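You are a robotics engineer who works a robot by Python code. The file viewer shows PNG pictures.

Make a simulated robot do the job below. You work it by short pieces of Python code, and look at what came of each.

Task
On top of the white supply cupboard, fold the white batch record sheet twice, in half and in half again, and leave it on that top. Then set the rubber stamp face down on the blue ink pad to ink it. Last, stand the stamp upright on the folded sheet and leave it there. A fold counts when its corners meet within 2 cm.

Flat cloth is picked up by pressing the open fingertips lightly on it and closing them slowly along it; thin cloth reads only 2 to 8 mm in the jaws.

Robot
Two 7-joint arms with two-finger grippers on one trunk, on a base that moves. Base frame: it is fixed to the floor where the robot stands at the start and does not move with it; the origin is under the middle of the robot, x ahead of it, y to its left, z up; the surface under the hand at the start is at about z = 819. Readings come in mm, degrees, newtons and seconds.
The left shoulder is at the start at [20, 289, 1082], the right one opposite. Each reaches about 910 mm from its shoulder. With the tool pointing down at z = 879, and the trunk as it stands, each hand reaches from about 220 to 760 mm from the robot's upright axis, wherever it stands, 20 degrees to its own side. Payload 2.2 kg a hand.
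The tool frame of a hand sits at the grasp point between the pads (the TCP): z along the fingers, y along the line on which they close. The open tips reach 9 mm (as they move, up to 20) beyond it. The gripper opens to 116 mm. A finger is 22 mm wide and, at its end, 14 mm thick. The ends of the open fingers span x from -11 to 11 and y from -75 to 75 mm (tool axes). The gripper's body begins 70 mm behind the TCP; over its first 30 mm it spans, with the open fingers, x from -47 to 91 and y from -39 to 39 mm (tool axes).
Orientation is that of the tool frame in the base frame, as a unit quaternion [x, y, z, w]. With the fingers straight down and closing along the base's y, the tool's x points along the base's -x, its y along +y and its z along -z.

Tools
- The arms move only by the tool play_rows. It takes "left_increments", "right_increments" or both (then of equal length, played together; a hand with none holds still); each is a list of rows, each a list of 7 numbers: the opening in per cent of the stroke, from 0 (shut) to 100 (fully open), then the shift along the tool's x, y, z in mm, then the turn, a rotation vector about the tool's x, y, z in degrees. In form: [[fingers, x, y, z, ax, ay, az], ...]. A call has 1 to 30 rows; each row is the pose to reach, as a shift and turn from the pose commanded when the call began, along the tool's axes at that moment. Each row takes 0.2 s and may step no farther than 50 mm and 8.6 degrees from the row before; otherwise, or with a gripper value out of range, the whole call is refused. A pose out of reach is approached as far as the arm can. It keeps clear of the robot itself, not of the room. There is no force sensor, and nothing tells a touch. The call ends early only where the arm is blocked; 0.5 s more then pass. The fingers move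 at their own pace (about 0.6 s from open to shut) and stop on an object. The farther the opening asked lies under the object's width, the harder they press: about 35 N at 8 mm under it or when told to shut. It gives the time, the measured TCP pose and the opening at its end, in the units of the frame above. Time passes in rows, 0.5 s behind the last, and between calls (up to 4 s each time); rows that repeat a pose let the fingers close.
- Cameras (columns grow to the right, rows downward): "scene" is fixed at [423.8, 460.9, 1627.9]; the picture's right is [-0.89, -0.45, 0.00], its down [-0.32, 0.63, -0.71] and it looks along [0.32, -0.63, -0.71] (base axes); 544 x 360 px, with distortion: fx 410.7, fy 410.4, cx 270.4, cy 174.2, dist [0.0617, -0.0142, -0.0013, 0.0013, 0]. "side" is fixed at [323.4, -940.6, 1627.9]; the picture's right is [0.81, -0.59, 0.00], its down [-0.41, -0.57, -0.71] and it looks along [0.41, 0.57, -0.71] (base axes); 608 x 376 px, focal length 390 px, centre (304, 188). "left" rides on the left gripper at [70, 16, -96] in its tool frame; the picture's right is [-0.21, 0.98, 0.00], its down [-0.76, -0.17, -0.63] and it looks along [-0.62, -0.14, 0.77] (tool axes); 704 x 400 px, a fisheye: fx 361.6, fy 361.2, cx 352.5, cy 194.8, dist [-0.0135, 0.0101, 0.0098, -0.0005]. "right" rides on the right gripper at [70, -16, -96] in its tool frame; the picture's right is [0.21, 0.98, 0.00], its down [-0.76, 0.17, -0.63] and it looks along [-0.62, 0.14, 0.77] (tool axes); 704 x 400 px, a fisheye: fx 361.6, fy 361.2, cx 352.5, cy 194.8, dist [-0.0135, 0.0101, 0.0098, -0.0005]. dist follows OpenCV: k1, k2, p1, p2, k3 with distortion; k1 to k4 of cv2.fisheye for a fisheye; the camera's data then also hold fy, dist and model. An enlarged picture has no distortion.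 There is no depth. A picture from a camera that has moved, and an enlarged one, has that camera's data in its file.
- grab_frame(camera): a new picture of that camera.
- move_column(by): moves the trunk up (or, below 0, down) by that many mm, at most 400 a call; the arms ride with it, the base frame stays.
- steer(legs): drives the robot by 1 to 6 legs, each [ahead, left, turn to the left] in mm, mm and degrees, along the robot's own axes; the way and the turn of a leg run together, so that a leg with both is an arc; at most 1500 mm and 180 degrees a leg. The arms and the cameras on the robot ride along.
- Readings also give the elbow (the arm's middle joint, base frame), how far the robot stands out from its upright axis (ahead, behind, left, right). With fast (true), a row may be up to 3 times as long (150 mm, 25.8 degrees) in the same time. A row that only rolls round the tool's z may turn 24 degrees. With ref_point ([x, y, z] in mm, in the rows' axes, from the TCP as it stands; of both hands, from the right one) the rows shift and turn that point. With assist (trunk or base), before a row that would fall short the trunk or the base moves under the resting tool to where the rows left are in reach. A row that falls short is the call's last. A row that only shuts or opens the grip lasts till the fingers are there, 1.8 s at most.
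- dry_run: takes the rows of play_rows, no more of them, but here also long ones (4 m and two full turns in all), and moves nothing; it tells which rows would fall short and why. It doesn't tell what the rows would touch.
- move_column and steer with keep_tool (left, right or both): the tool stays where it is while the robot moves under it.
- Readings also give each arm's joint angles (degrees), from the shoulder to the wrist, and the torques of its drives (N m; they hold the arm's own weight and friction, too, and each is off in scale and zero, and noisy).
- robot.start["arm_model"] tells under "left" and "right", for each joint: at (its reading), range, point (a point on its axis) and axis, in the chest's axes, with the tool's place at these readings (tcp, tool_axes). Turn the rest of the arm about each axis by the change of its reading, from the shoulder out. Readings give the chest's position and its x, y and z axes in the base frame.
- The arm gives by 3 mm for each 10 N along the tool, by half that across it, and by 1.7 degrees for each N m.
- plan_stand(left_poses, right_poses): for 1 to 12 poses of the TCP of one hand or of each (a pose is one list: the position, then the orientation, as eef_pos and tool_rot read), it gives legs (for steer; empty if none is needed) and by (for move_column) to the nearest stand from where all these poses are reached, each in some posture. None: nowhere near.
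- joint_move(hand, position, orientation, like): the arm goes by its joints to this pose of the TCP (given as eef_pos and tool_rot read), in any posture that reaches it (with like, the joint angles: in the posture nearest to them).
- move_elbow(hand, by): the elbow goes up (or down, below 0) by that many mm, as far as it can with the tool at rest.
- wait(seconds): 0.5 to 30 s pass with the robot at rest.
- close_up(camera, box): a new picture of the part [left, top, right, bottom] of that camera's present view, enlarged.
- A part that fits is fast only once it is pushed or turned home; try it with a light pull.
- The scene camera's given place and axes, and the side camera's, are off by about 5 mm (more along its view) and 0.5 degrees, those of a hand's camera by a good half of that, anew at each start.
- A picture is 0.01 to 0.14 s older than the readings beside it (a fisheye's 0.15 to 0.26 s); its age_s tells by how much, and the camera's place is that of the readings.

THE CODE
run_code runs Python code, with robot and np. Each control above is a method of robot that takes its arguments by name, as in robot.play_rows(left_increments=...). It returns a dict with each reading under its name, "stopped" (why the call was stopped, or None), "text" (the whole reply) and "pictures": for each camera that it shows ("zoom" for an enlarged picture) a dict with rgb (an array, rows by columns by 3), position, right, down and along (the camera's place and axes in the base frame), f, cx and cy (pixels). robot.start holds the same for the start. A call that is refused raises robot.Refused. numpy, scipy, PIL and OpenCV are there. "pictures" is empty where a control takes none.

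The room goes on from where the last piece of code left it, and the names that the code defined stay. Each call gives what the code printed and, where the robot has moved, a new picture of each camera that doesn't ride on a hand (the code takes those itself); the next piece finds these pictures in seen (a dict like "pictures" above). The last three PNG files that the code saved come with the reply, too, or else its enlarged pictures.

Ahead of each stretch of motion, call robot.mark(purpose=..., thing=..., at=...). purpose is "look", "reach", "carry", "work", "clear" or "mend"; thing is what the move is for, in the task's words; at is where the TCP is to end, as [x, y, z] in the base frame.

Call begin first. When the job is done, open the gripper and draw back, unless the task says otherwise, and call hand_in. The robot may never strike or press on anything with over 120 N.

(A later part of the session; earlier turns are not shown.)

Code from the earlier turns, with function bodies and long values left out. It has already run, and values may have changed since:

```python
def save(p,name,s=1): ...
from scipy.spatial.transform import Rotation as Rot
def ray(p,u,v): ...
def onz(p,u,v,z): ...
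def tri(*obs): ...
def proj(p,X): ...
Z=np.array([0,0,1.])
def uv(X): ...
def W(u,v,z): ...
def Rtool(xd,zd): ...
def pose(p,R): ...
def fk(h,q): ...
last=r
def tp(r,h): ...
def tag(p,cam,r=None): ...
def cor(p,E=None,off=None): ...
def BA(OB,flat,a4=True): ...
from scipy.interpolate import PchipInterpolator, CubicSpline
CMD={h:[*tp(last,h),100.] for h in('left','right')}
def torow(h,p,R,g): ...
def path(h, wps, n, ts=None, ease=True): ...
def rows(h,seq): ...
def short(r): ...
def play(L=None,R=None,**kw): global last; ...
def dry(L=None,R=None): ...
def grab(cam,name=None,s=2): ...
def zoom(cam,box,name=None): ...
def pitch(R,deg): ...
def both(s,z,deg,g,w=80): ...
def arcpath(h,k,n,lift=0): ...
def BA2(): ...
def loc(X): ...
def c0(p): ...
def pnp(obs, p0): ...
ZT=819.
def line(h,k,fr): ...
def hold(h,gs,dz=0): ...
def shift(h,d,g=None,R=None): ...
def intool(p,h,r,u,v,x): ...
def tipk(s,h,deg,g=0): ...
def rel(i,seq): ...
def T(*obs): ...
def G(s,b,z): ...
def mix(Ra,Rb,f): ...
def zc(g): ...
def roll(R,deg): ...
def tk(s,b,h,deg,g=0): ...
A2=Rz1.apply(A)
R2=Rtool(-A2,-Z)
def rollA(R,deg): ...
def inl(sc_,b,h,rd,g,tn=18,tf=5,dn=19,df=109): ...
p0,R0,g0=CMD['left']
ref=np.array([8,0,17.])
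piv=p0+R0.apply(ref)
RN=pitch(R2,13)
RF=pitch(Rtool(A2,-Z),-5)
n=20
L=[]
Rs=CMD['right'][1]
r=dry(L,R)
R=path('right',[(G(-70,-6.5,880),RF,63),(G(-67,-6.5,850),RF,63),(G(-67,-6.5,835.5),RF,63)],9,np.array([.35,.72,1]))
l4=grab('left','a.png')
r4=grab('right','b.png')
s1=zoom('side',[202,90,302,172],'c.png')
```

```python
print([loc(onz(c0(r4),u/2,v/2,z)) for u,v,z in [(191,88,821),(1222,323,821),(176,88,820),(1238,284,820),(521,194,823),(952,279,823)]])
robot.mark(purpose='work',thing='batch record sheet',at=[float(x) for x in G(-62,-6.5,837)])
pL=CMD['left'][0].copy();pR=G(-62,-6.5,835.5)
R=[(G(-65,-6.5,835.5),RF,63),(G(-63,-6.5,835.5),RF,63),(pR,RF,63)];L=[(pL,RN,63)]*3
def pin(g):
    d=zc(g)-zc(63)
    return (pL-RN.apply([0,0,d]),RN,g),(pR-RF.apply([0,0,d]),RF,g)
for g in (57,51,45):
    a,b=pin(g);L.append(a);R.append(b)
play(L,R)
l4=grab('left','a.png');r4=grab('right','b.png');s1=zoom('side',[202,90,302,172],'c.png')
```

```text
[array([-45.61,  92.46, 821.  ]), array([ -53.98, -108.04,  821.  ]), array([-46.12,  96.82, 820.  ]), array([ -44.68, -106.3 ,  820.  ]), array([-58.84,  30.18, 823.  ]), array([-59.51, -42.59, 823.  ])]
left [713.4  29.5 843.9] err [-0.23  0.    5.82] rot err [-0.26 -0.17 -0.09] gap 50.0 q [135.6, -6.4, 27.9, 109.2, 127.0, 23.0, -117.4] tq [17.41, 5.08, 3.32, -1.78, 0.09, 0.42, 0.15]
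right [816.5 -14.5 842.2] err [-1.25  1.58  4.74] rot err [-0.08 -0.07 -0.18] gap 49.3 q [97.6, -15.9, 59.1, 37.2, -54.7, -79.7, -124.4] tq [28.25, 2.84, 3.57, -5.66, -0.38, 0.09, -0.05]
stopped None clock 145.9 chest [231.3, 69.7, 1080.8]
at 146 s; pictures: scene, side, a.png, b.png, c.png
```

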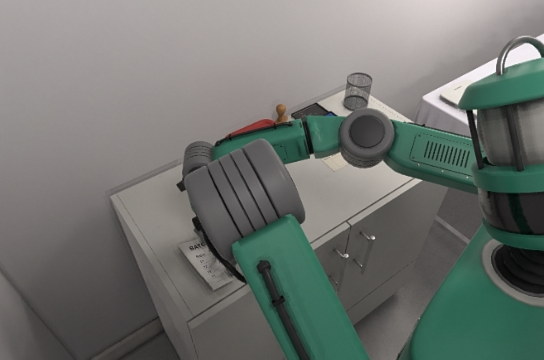

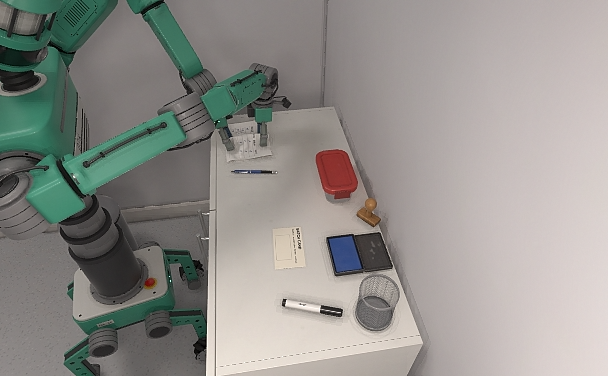

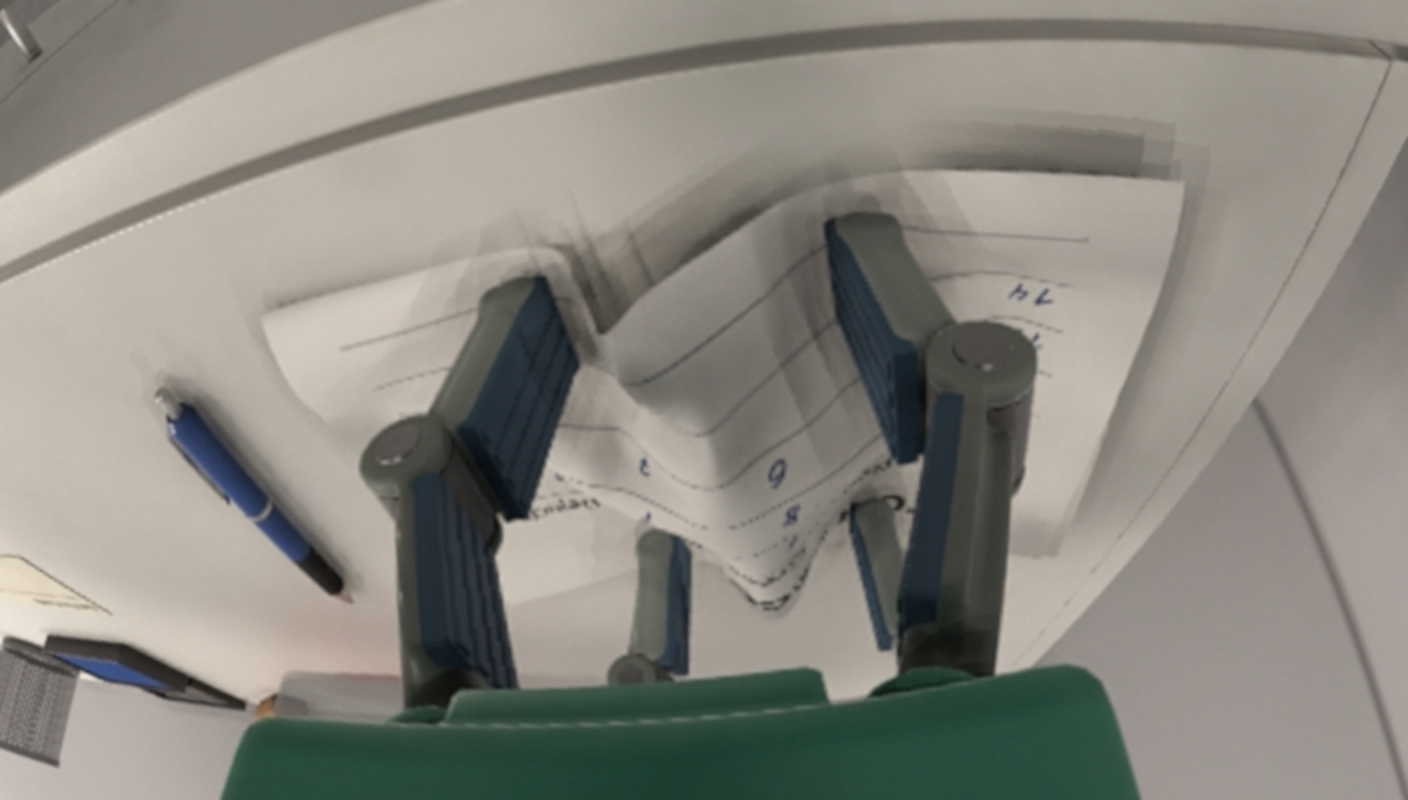

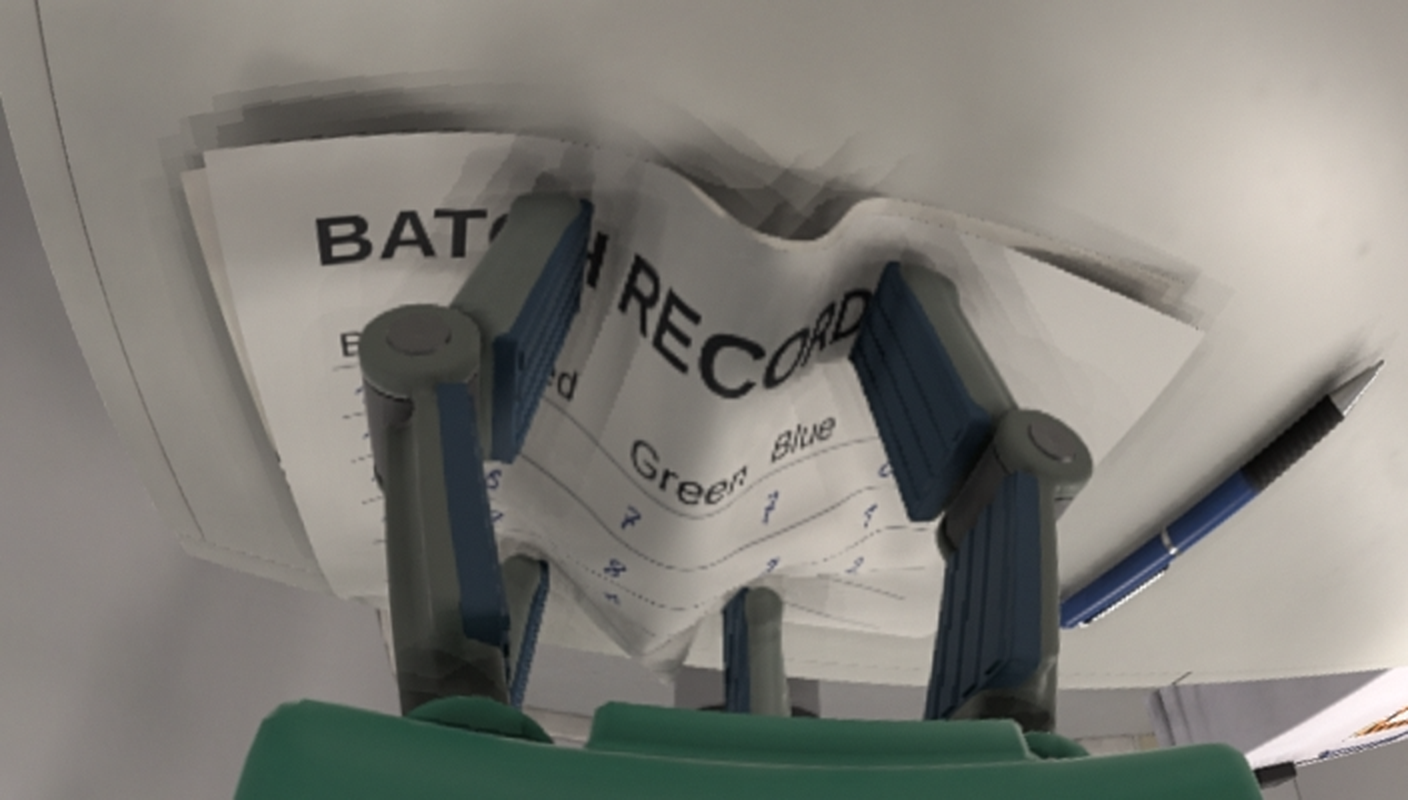

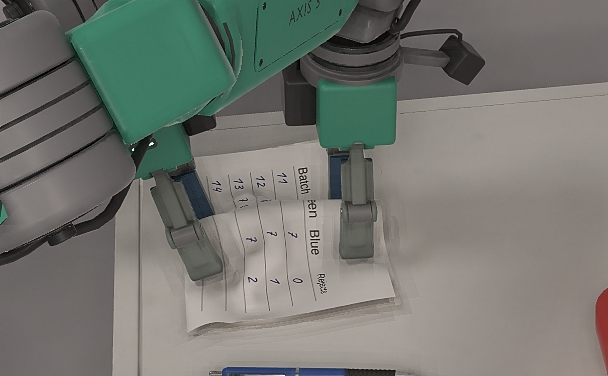

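```python
L=[];R=[]
for g in (38,31,24,17,10,0):
    a,b=pin(g)
    up=Z*(1.5 if g<12 else .7)
    L.append((a[0]+up,)+a[1:]);R.append((b[0]+up,)+b[1:])
play(L,R)
l4=grab('left','a.png');r4=grab('right','b.png');s1=zoom('side',[202,90,302,172],'c.png')
```

```text
left [712.8  31.2 841.4] err [-0.93  1.75  2.27] rot err [-0.12  0.03  0.03] gap 2.1 q [135.6, -6.2, 28.0, 109.4, 126.8, 23.2, -117.2] tq [19.51, 7.02, 3.62, -5.44, -0.13, -0.03, 0.09]
right [815.9 -16.2 841.9] err [-1.81 -0.14  3.41] rot err [ 0.17 -0.01 -0.08] gap 2.3 q [97.6, -15.7, 59.2, 37.3, -54.5, -79.5, -124.7] tq [29.32, 2.51, 4.39, -4.48, -0.07, -0.1, -0.08]
stopped None clock 158.2 chest [231.8, 69.9, 1080.7]
at 158 s; pictures: scene, side, a.png, b.png, c.png
```

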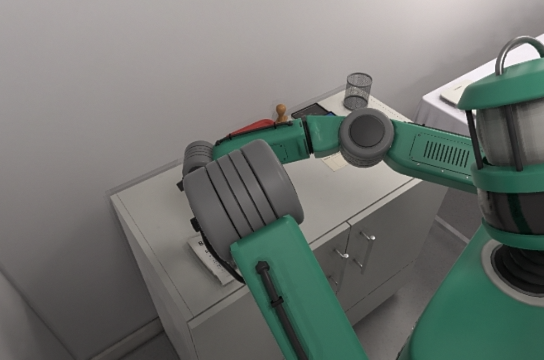

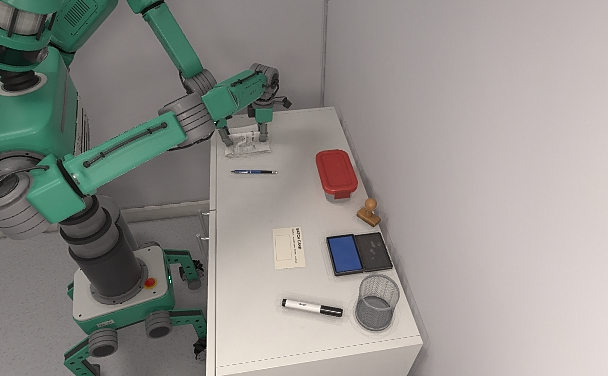

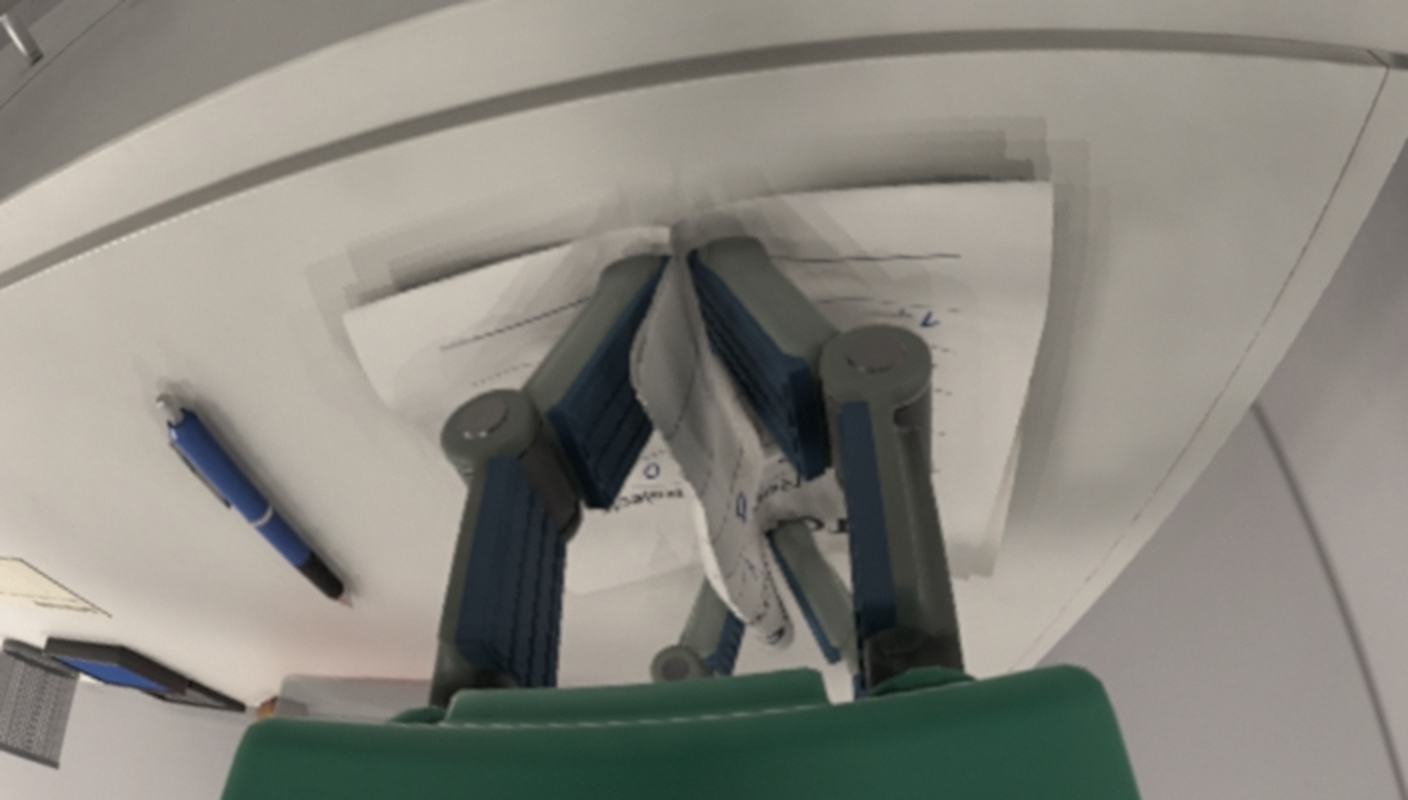

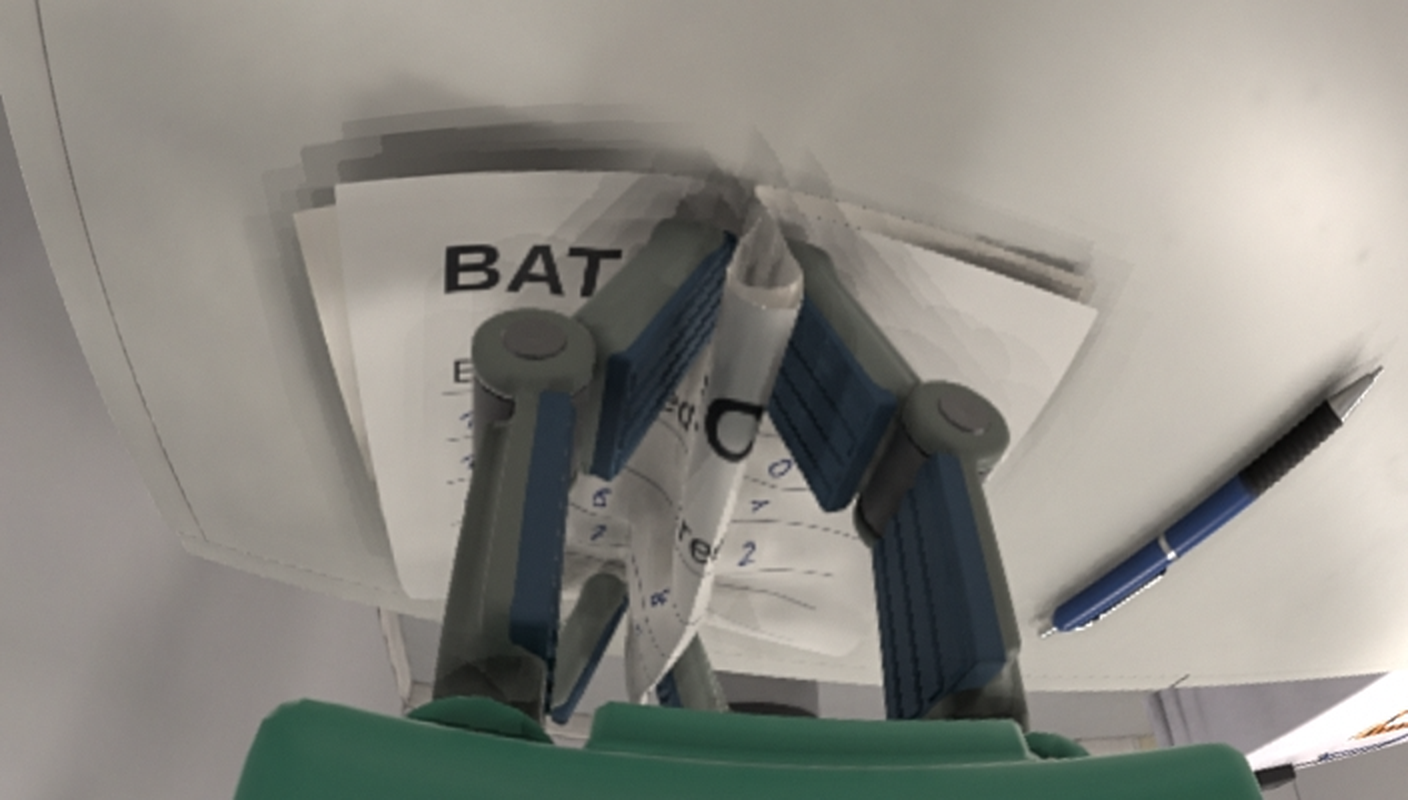

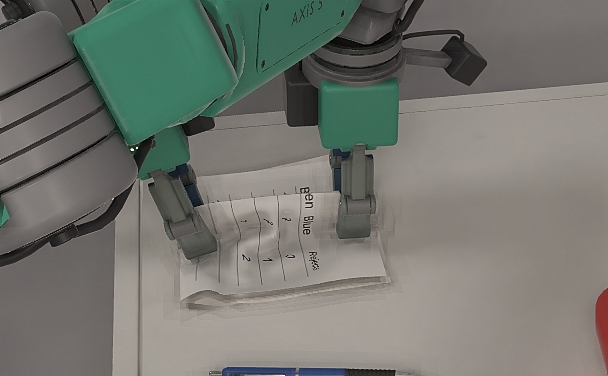

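```python
robot.mark(purpose='work',thing='batch record sheet',at=[float(x) for x in CMD['right'][0]+75*Z])
play(path('left',[shift('left',76*Z)],8),path('right',[shift('right',76*Z)],8))
l4=grab('left','a.png');r4=grab('right','b.png');s1=zoom('side',[202,80,302,172],'c.png')
```

```text
left [712.6  32.  916.8] err [-1.13  2.55  1.67] rot err [-0.09  0.14  0.02] gap 1.6 q [141.6, 1.3, 34.7, 109.6, 130.5, 34.4, -122.3] tq [21.13, 8.05, 4.97, -9.16, -0.23, -0.17, -0.01]
right [817.3 -14.2 917.1] err [-0.41  1.86  2.61] rot err [ 0.17 -0.01 -0.08] gap 2.0 q [103.8, -14.9, 63.4, 37.6, -53.8, -85.8, -124.2] tq [30.01, 2.63, 5.25, -5.56, 0.13, -0.26, -0.11]
stopped None clock 160.3 chest [233.2, 69.7, 1081.0]
at 160 s; pictures: scene, side, a.png, b.png, c.png
```

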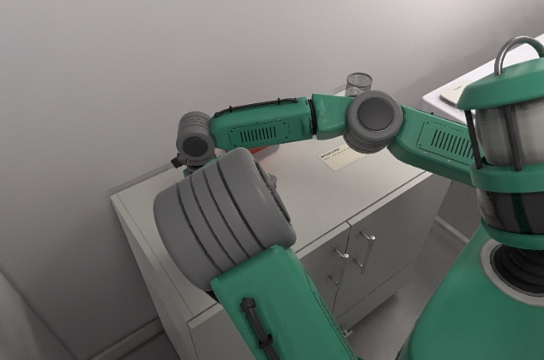

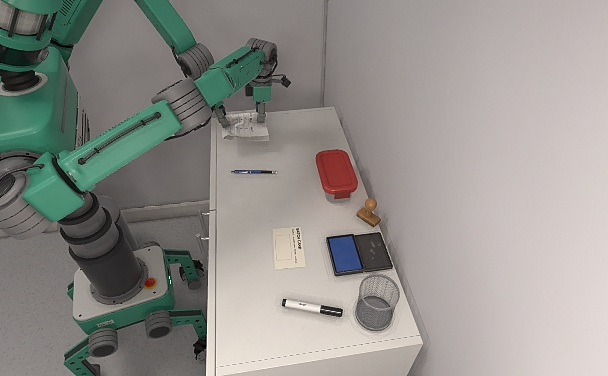

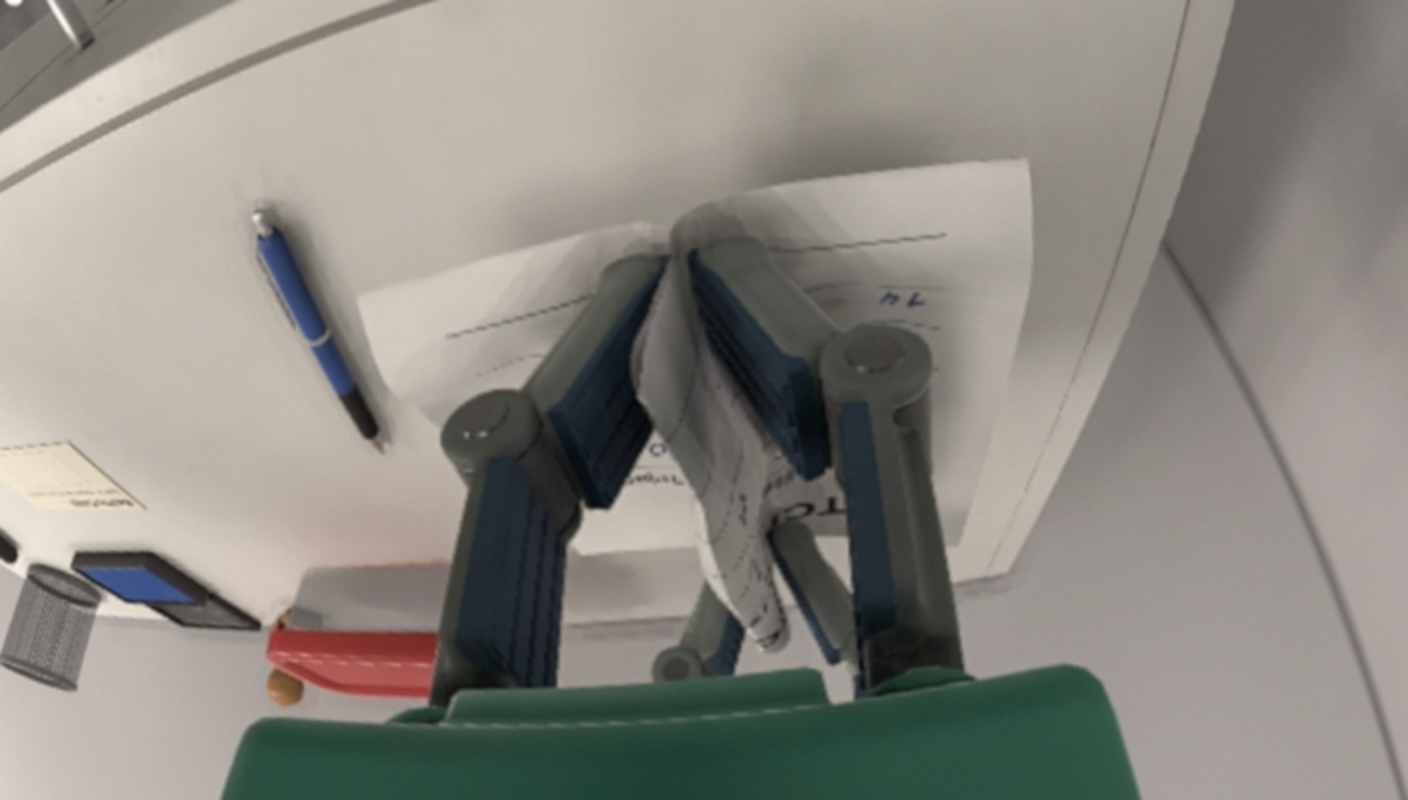

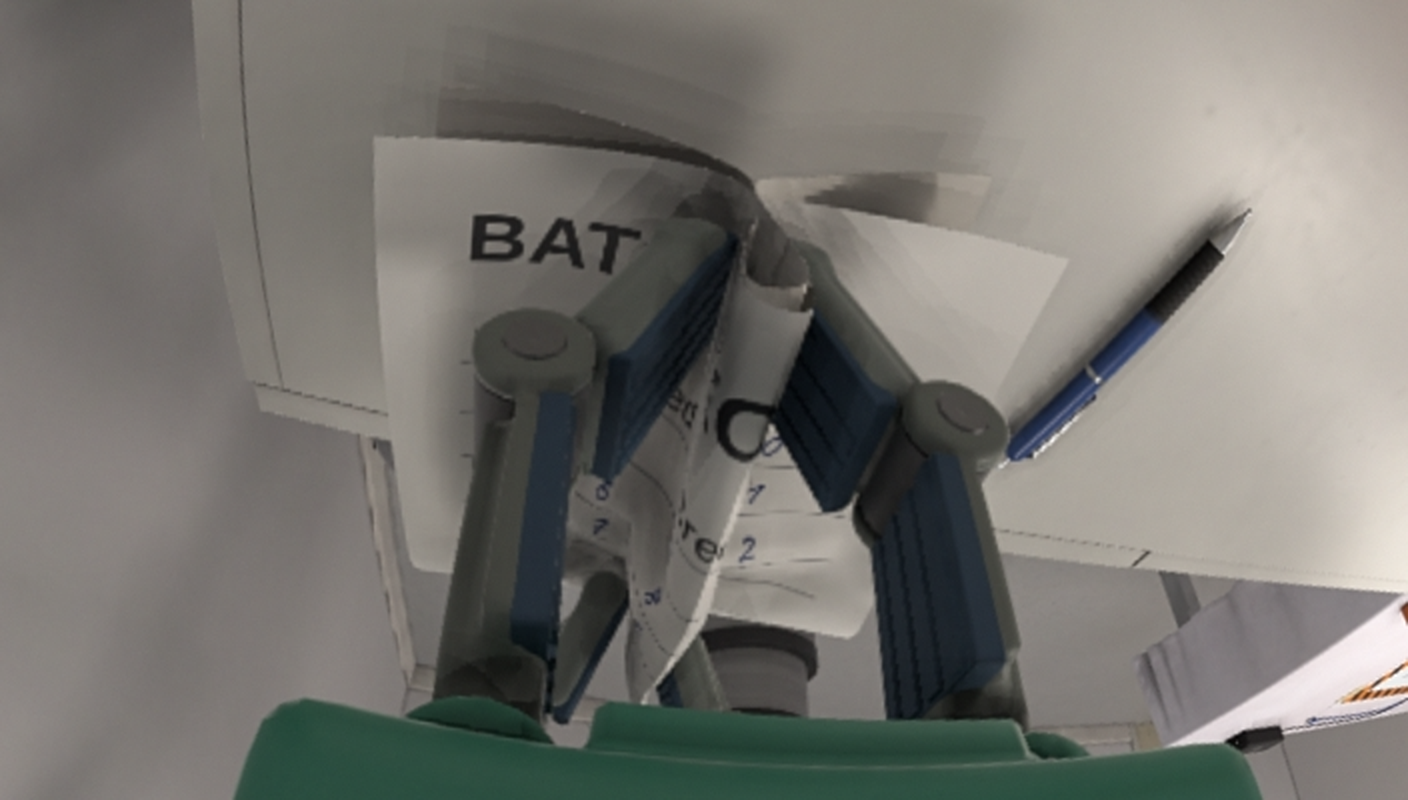

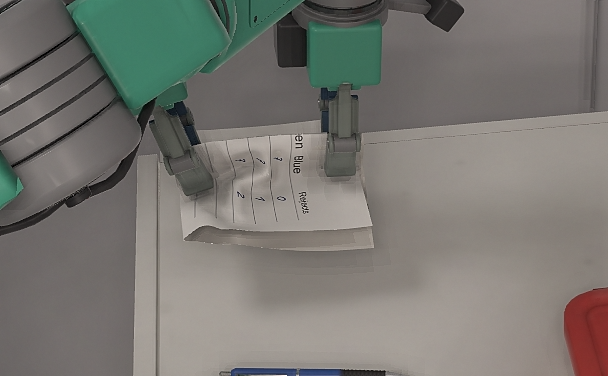

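```python
print('crease R',T((l4,359/2,297/2),(s1,184,238),(r4,852/2,638/2)))
print('crease L',T((l4,1027/2,158/2),(r4,413/2,567/2)))
print('far R top',T((r4,1069/2,260/2),(s1,372,226),(l4,582/2,553/2)),'bot',T((r4,990/2,175/2),(s1,373,248)))
print('far L top',T((r4,373/2,137/2),(l4,957/2,545/2)))
tipL=CMD['left'][0]+CMD['left'][1].apply([0,0,19]);tipR=CMD['right'][0]+CMD['right'][1].apply([0,0,19]);O=(tipL+tipR)/2
print(loc(tipL),loc(tipR))
GR={h:(CMD[h][0]-O,CMD[h][1]) for h in('left','right')}
def pair(s,b,h,psi,rho,g=0):
    Q=Rot.from_euler('z',psi,degrees=True)*Rot.from_rotvec(A2*np.radians(rho))
    o=G(s,b,ZT+h)
    return [(o+Q.apply(GR[k][0]),Q*GR[k][1],g) for k in('left','right')]
def dk(keys): return dry([k[0] for k in keys],[k[1] for k in keys])
print('inline');dk([pair(-117,0,85,0,40),pair(-117,20,80,0,70),pair(-117,20,80,0,80),pair(-117,20,80,0,90)])
for psi in (-30,-45,-60,-90):
    print(psi);dk([pair(-110,0,85,psi/3,30),pair(-100,10,85,psi*2/3,55),pair(-90,20,80,psi,75),pair(-90,20,75,psi,92),pair(-110,10,50,psi,80),pair(-120,0,18,psi,56)])
```

```text
crease R (array([-187.93,  -72.37,  895.86]), [2.7, 0.3, 2.7])
crease L (array([-186.73,   60.49,  892.85]), [3.0, 3.0])
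far R top (array([-49.63, -74.08, 885.13]), [1.6, 1.5, 0.5]) bot (array([-48.88, -63.91, 856.03]), [1.2, 1.2])
far L top (array([-44.71,  52.84, 900.61]), [1.7, 1.7])
[-171.09   -5.    896.61] [-63.53  -6.5  895.57]
inline
left hand would fall short: row 4 (row 4: the arm would meet the robot's body; short by 4.0 mm and 12.0 degrees; no clear posture reaches the last pose from here; it does with the base -71.0 mm ahead and -71.0 to the left; it does with the tool turned by [9.0, -6.0, -11.0] degrees about the base axes; with assist the robot looks for a place from which the rows are in reach)
-30
every row is in reach
-45
every row is in reach
-60
every row is in reach
-90
every row is in reach
at 160 s; pictures: scene, side
```

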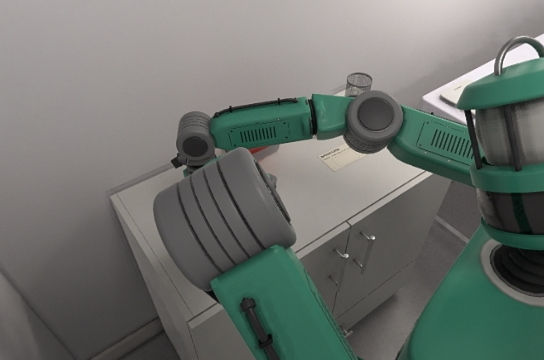

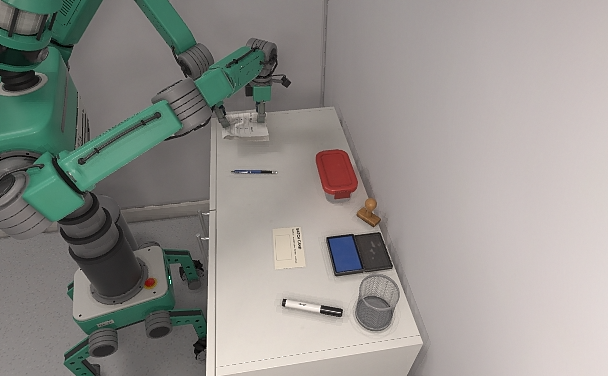

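```python
def pairpath(keys,n,ts,g=0,ease=.65):
    K=np.array(keys,float);ts=np.array(ts,float)/ts[-1]
    s=np.arange(1,n+1)/n;s=(1-ease)*s+ease*(3*s**2-2*s**3)
    V_=PchipInterpolator(ts,K)(np.clip(s,0,1))
    P_=[pair(*v) if len(v)==6 else pair(*v,g) for v in V_]
    return [p[0] for p in P_],[p[1] for p in P_]
o=loc(O);k0=(o[0],o[1],o[2]-ZT,0,0)
keys=[k0,(-105,3,86,-28,30),(-88,14,88,-60,58),(-72,24,84,-85,84),(-72,25,78,-90,96)]
L,R=pairpath(keys,26,[0,1,2,2.9,3.3],ease=.4)
r=dry(L,R)
r2_=dk([pair(*k) for k in keys[1:]]+[pair(-90,25,66,-90,97),pair(-104,25,58,-90,94),pair(-114,25,46,-90,84),pair(-121,25,32,-90,70),pair(-125,25,17,-90,56)])
if 'every row' in r['text'] and 'every row' in r2_['text']:
    robot.mark(purpose='work',thing='batch record sheet',at=[float(x) for x in pair(-125,25,17,-90,56)[0][0]])
    play(L,R)
    l4=grab('left','a.png');r4=grab('right','b.png');s1=zoom('side',[190,85,310,180],'c.png')
```

```text
every row is in reach
every row is in reach
left [825.3  77.9 897.4] err [-0.97  0.18  2.15] rot err [-0.19 -0.17  0.2 ] gap 1.6 q [115.7, -4.5, 6.2, 116.9, -15.2, 96.8, -95.3] tq [24.29, 2.11, 2.59, -2.53, -0.32, 1.3, 0.03]
right [781.3 -27.4 896.7] err [-0.55 -0.66  1.89] rot err [0.19 0.01 0.3 ] gap 2.0 q [103.1, -17.8, 41.6, 94.7, -158.9, -103.0, 51.9] tq [24.97, 4.51, 5.08, -3.17, -0.88, -0.84, -0.05]
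stopped None clock 167.2 chest [232.0, 70.8, 1084.0]
at 167 s; pictures: scene, side, a.png, b.png, c.png
```

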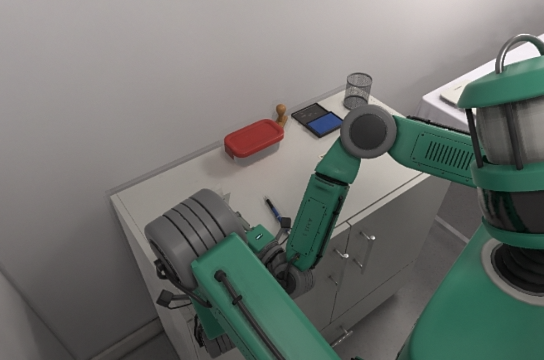

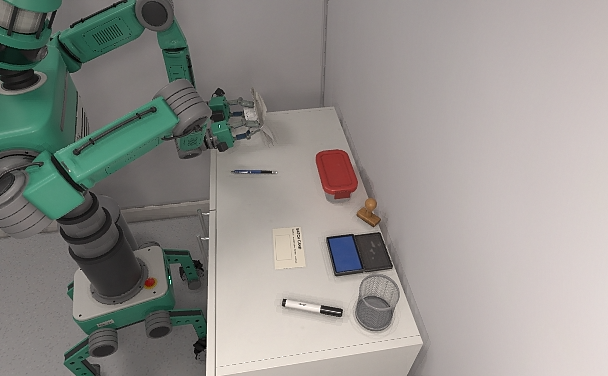

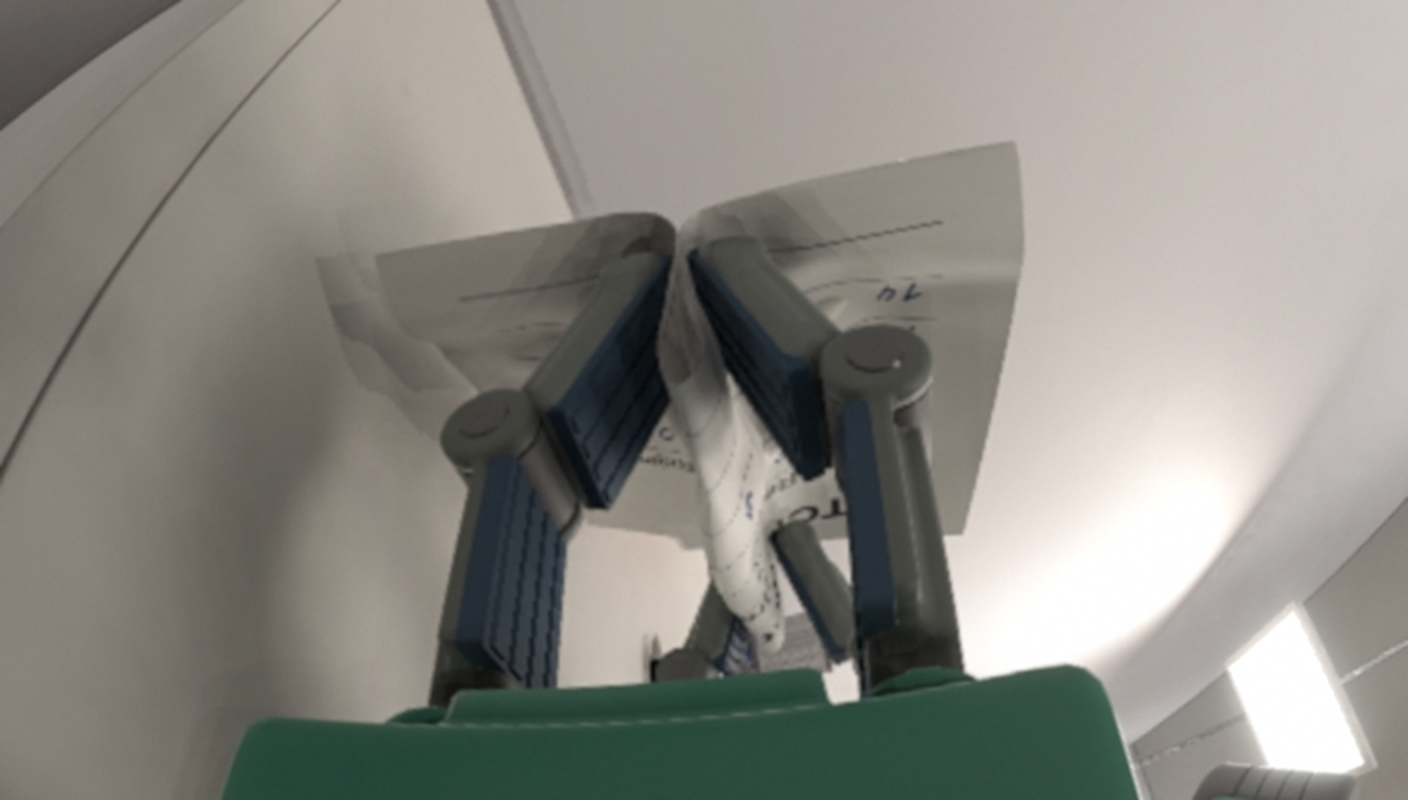

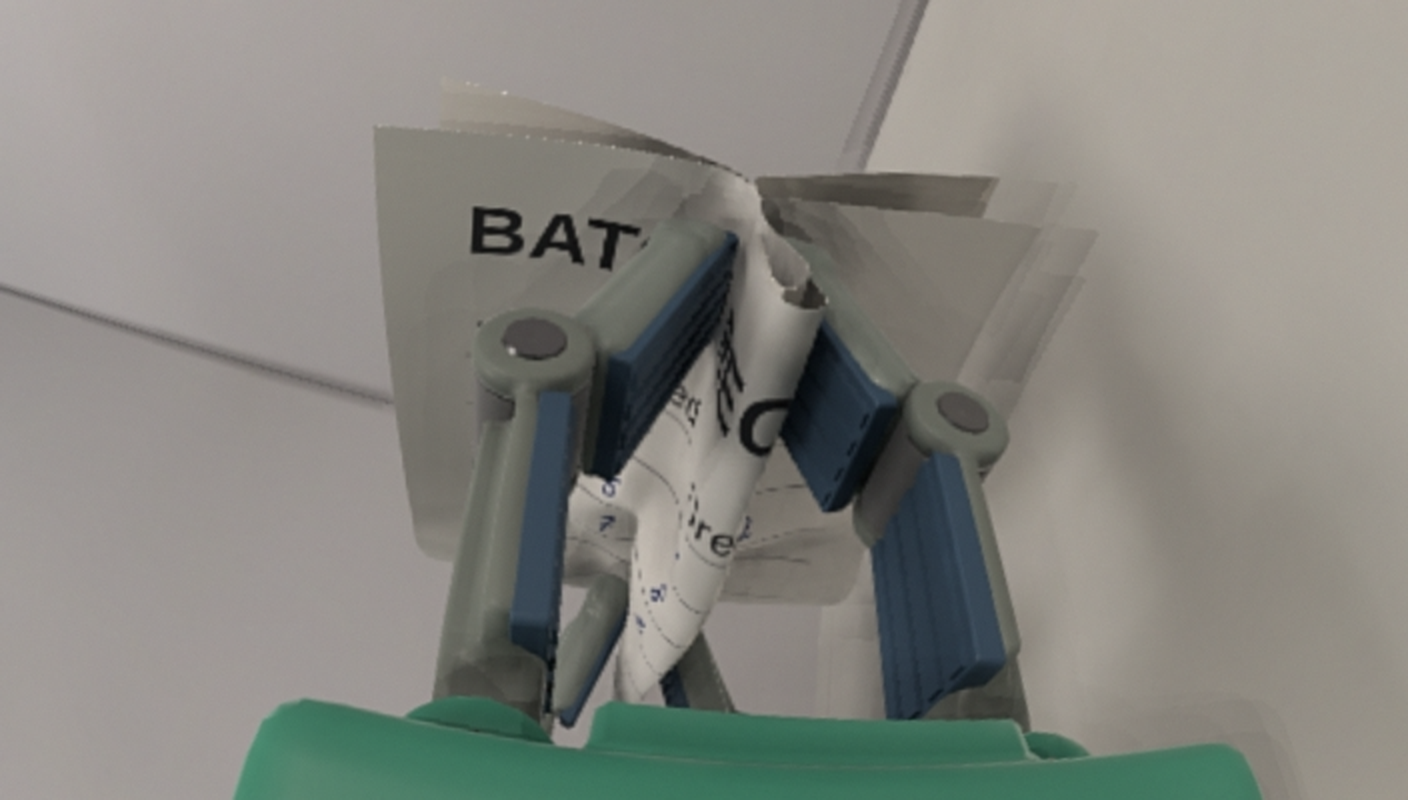

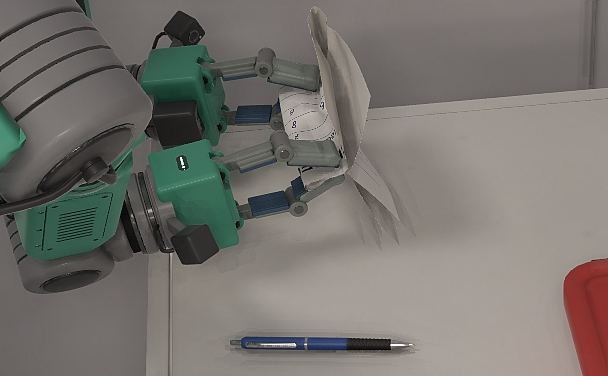

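```python
keys=[(-72,25,78,-90,96),(-84,25,64,-90,95),(-98,25,53,-90,88),(-109,25,41,-90,78),(-117,25,28,-90,66),(-122,25,16,-90,55)]
L,R=pairpath(keys,16,[0,1,2,3,4,5],ease=.4)
r=dry(L,R)
if 'every row' in r['text']:
    play(L,R)
    l4=grab('left','a.png');r4=grab('right','b.png');s1=zoom('side',[200,90,310,180],'c.png')
```

```text
every row is in reach
left [782.6  95.4 849. ] err [-0.82 -0.37  2.88] rot err [-0.19  0.03  0.36] gap 1.6 q [131.6, -3.1, 7.9, 126.5, -15.2, 50.3, -83.8] tq [21.17, 3.45, 3.18, -3.45, -0.27, 1.08, 0.05]
right [738.2  -7.7 846.9] err [-0.38  0.8   1.56] rot err [ 0.08 -0.36 -0.02] gap 2.0 q [103.4, -6.0, 59.9, 103.0, -135.7, -83.0, 39.6] tq [24.61, 3.86, 9.04, -2.33, -0.96, -0.31, -0.09]
stopped None clock 170.9 chest [232.1, 71.5, 1078.3]
at 173 s; pictures: scene, side, a.png, b.png, c.png
```

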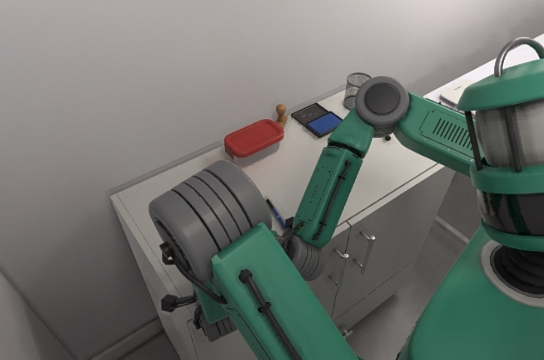

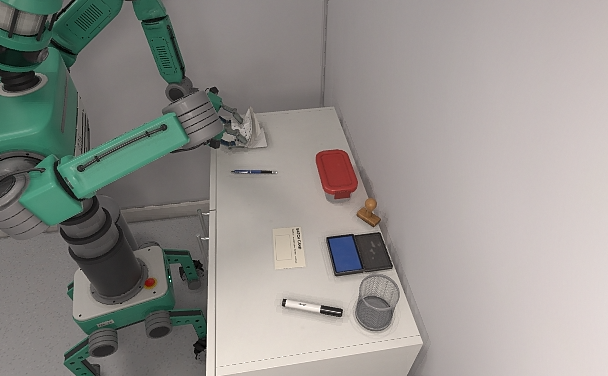

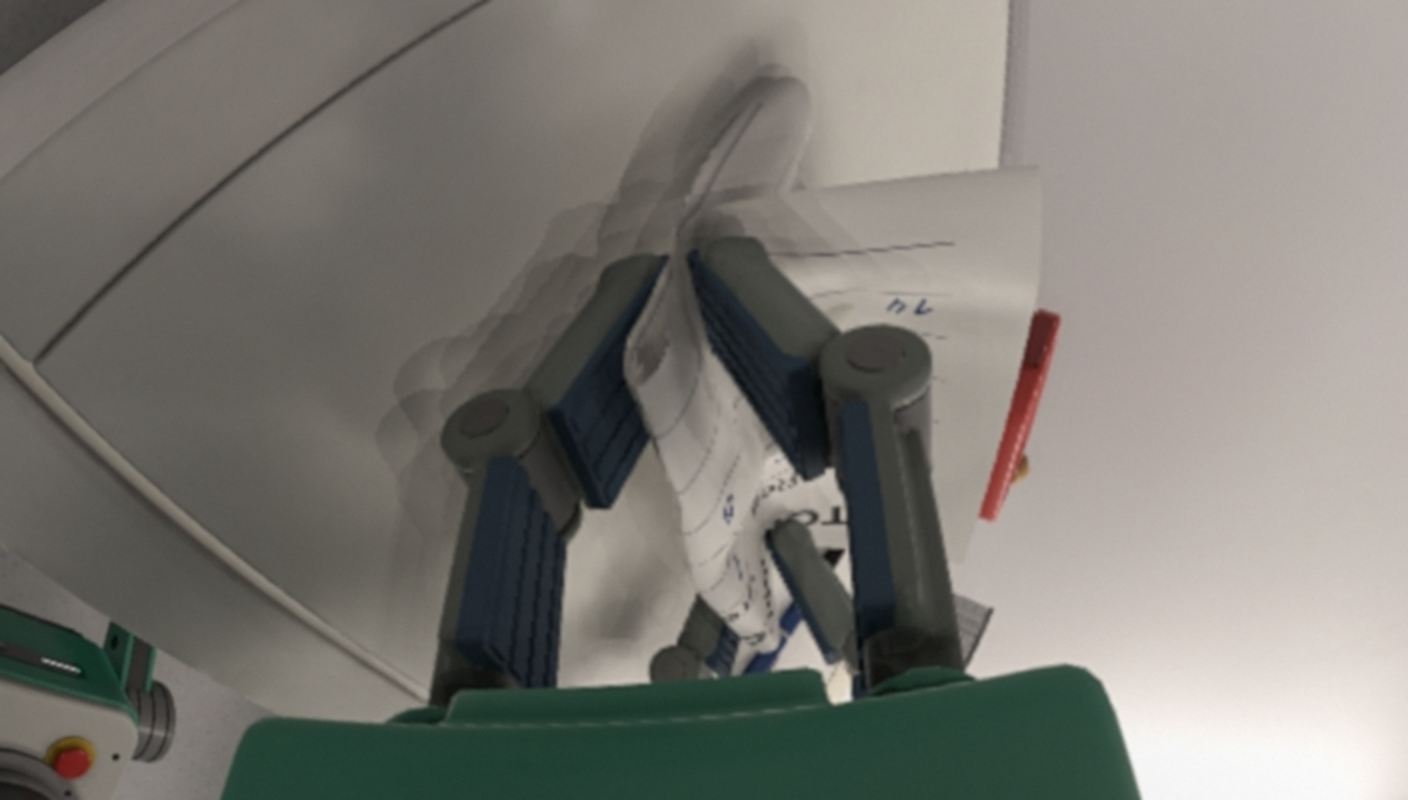

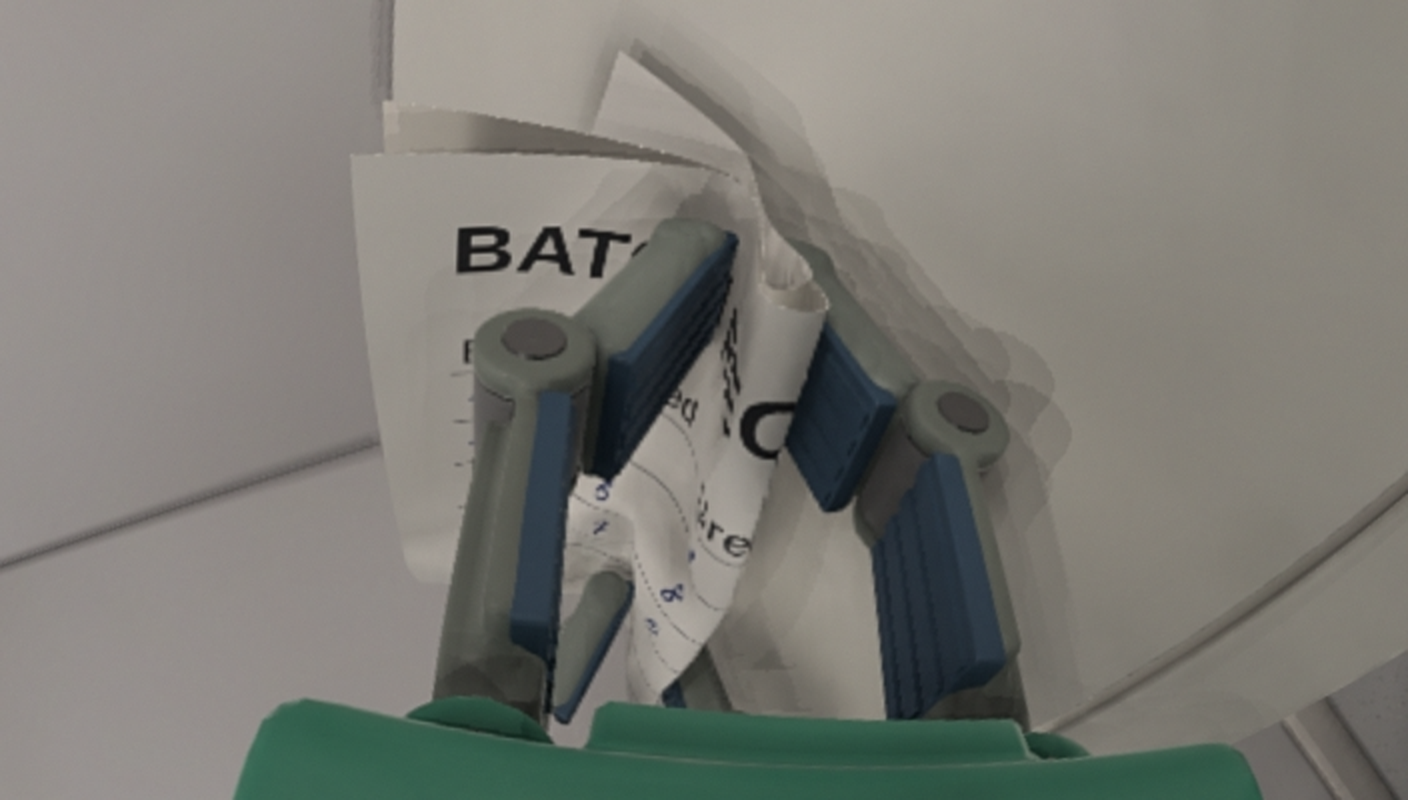

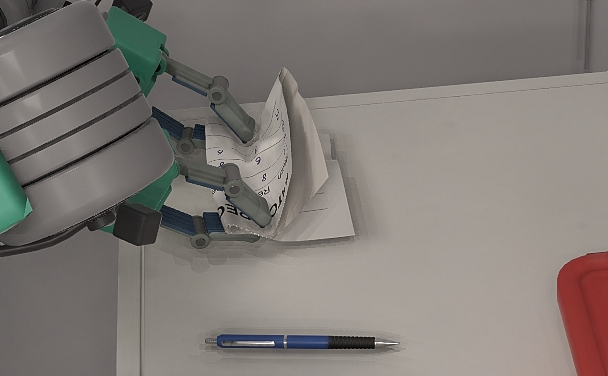

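```python
s2=zoom('side',[228,98,288,156],'a.png')
print('tube end',T((l4,1037/2,167/2),(s1,283,68),(r4,420/2,583/2)))
print('outer right',T((l4,962/2,563/2),(r4,351/2,155/2)))
print('inner right',T((r4,385/2,101/2),(s1,328,178)))
print('lower right',T((r4,620/2,51/2),(s1,354,235)))
print('lower left',T((l4,790/2,78/2),(s1,331,134)),loc(onz(c0(l4),780/2,75/2,822)))
```

```text
tube end (array([-84.94,  94.94, 889.24]), [0.9, 1.7, 2.2])
outer right (array([-95.46, -46.95, 891.97]), [0.9, 0.9])
inner right (array([-69.64, -45.49, 880.18]), [2.4, 2.4])
lower right (array([-52.91, -44.23, 821.34]), [2.3, 2.3])
lower left (array([-52.94,  83.96, 824.03]), [1.2, 1.2]) [-55.98  85.39 822.  ]
at 178 s; pictures: a.png
```

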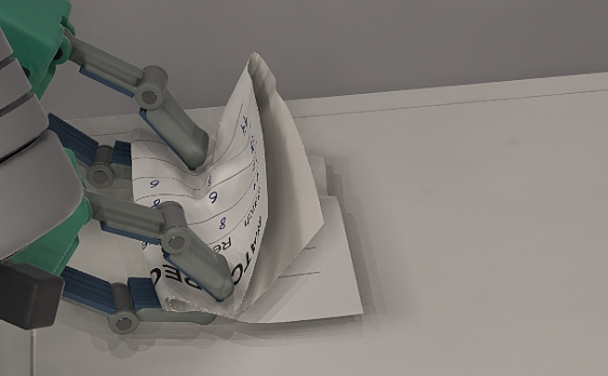

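```python
RP=Rtool(A2,-Z)
seq=[(-122,25,18,-90,55,10),(-122,25,21,-90,55,20),(-123,25,23,-90,55,24),(-130,25,26,-90,55,24),(-143,25,33,-90,55,24),(-156,25,44,-90,55,24)]
R=[pair(*s)[1] for s in seq]
keep=list(CMD['right']);CMD['right']=list(R[-1]);Rs=R[-1][1]
R+=path('right',[(G(-165,-65,925),mix(Rs,RP,.33),45),(G(-122,-40,945),mix(Rs,RP,.8),70),(G(-110,16,935),RP,75),(G(-109,22,918),RP,75)],21,np.array([.3,.62,.86,1]),ease=True)
CMD['right']=keep
r=dry(None,R)
if 'every row' in r['text']:
    robot.mark(purpose='reach',thing='batch record sheet',at=[float(x) for x in G(-109,22,900)])
    play(None,R)
    l4=grab('left','a.png');r4=grab('right','b.png');s1=zoom('side',[200,80,310,180],'c.png')
```

```text
every row is in reach
Traceback (most recent call last):
  File "code52", line 11, in <module>
    play(None,R)
    ~~~~^^^^^^^^
  File "code11", line 31, in play
    r=robot.play_rows(**a,**kw);last=r
Refused: row 15 steps farther than a row can; nothing moved
at 182 s; pictures: scene, side
```

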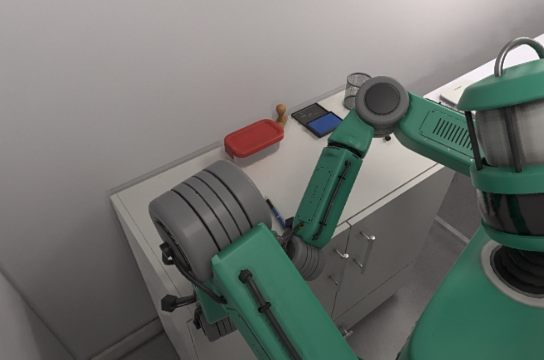

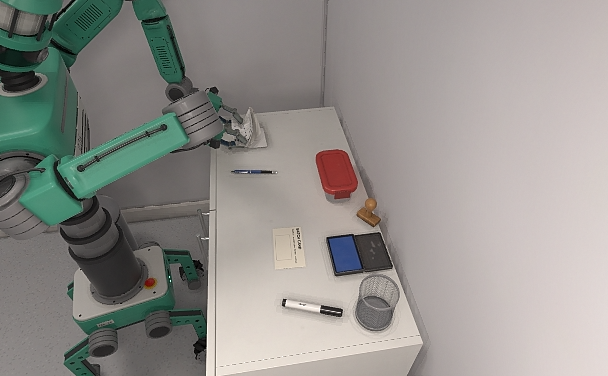

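```python
def steps(h,seq):
    q=[CMD[h]]+list(seq)
    return round(max(np.linalg.norm(q[i+1][0]-q[i][0]) for i in range(len(seq))),1),round(max(np.degrees((q[i][1].inv()*q[i+1][1]).magnitude()) for i in range(len(seq))),1)
R=[pair(*s)[1] for s in seq]
keep=list(CMD['right']);CMD['right']=list(R[-1]);Rs=R[-1][1]
R+=path('right',[(G(-165,-65,925),mix(Rs,RP,.33),45),(G(-122,-40,945),mix(Rs,RP,.76),70),(G(-110,16,935),RP,75),(G(-109,22,918),RP,75)],24,np.array([.3,.63,.87,1]),ease=True)
CMD['right']=keep
print(steps('right',R))
r=dry(None,R)
if 'every row' in r['text']:
    play(None,R)
    l4=grab('left','a.png');r4=grab('right','b.png');s1=zoom('side',[200,80,310,180],'c.png')
```

```text
(np.float64(17.0), np.float64(7.2))
every row is in reach
left [782.4  95.1 848.8] err [-1.02 -0.67  2.68] rot err [-0.19  0.03  0.36] gap 1.6 q [131.4, -3.2, 7.9, 126.4, -15.2, 50.5, -83.9] tq [21.2, 3.15, 2.34, -3.69, -0.08, 1.15, 0.06]
right [785.6  29.9 919.9] err [0.23 1.38 1.9 ] rot err [-0.05 -0.22 -0.05] gap 84.9 q [103.6, -11.8, 74.6, 53.5, -68.7, -83.5, -108.9] tq [30.07, 5.04, 6.76, -3.17, -0.18, 0.1, -0.01]
stopped None clock 193.6 chest [233.0, 71.4, 1081.4]
at 194 s; pictures: scene, side, a.png, b.png, c.png
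```

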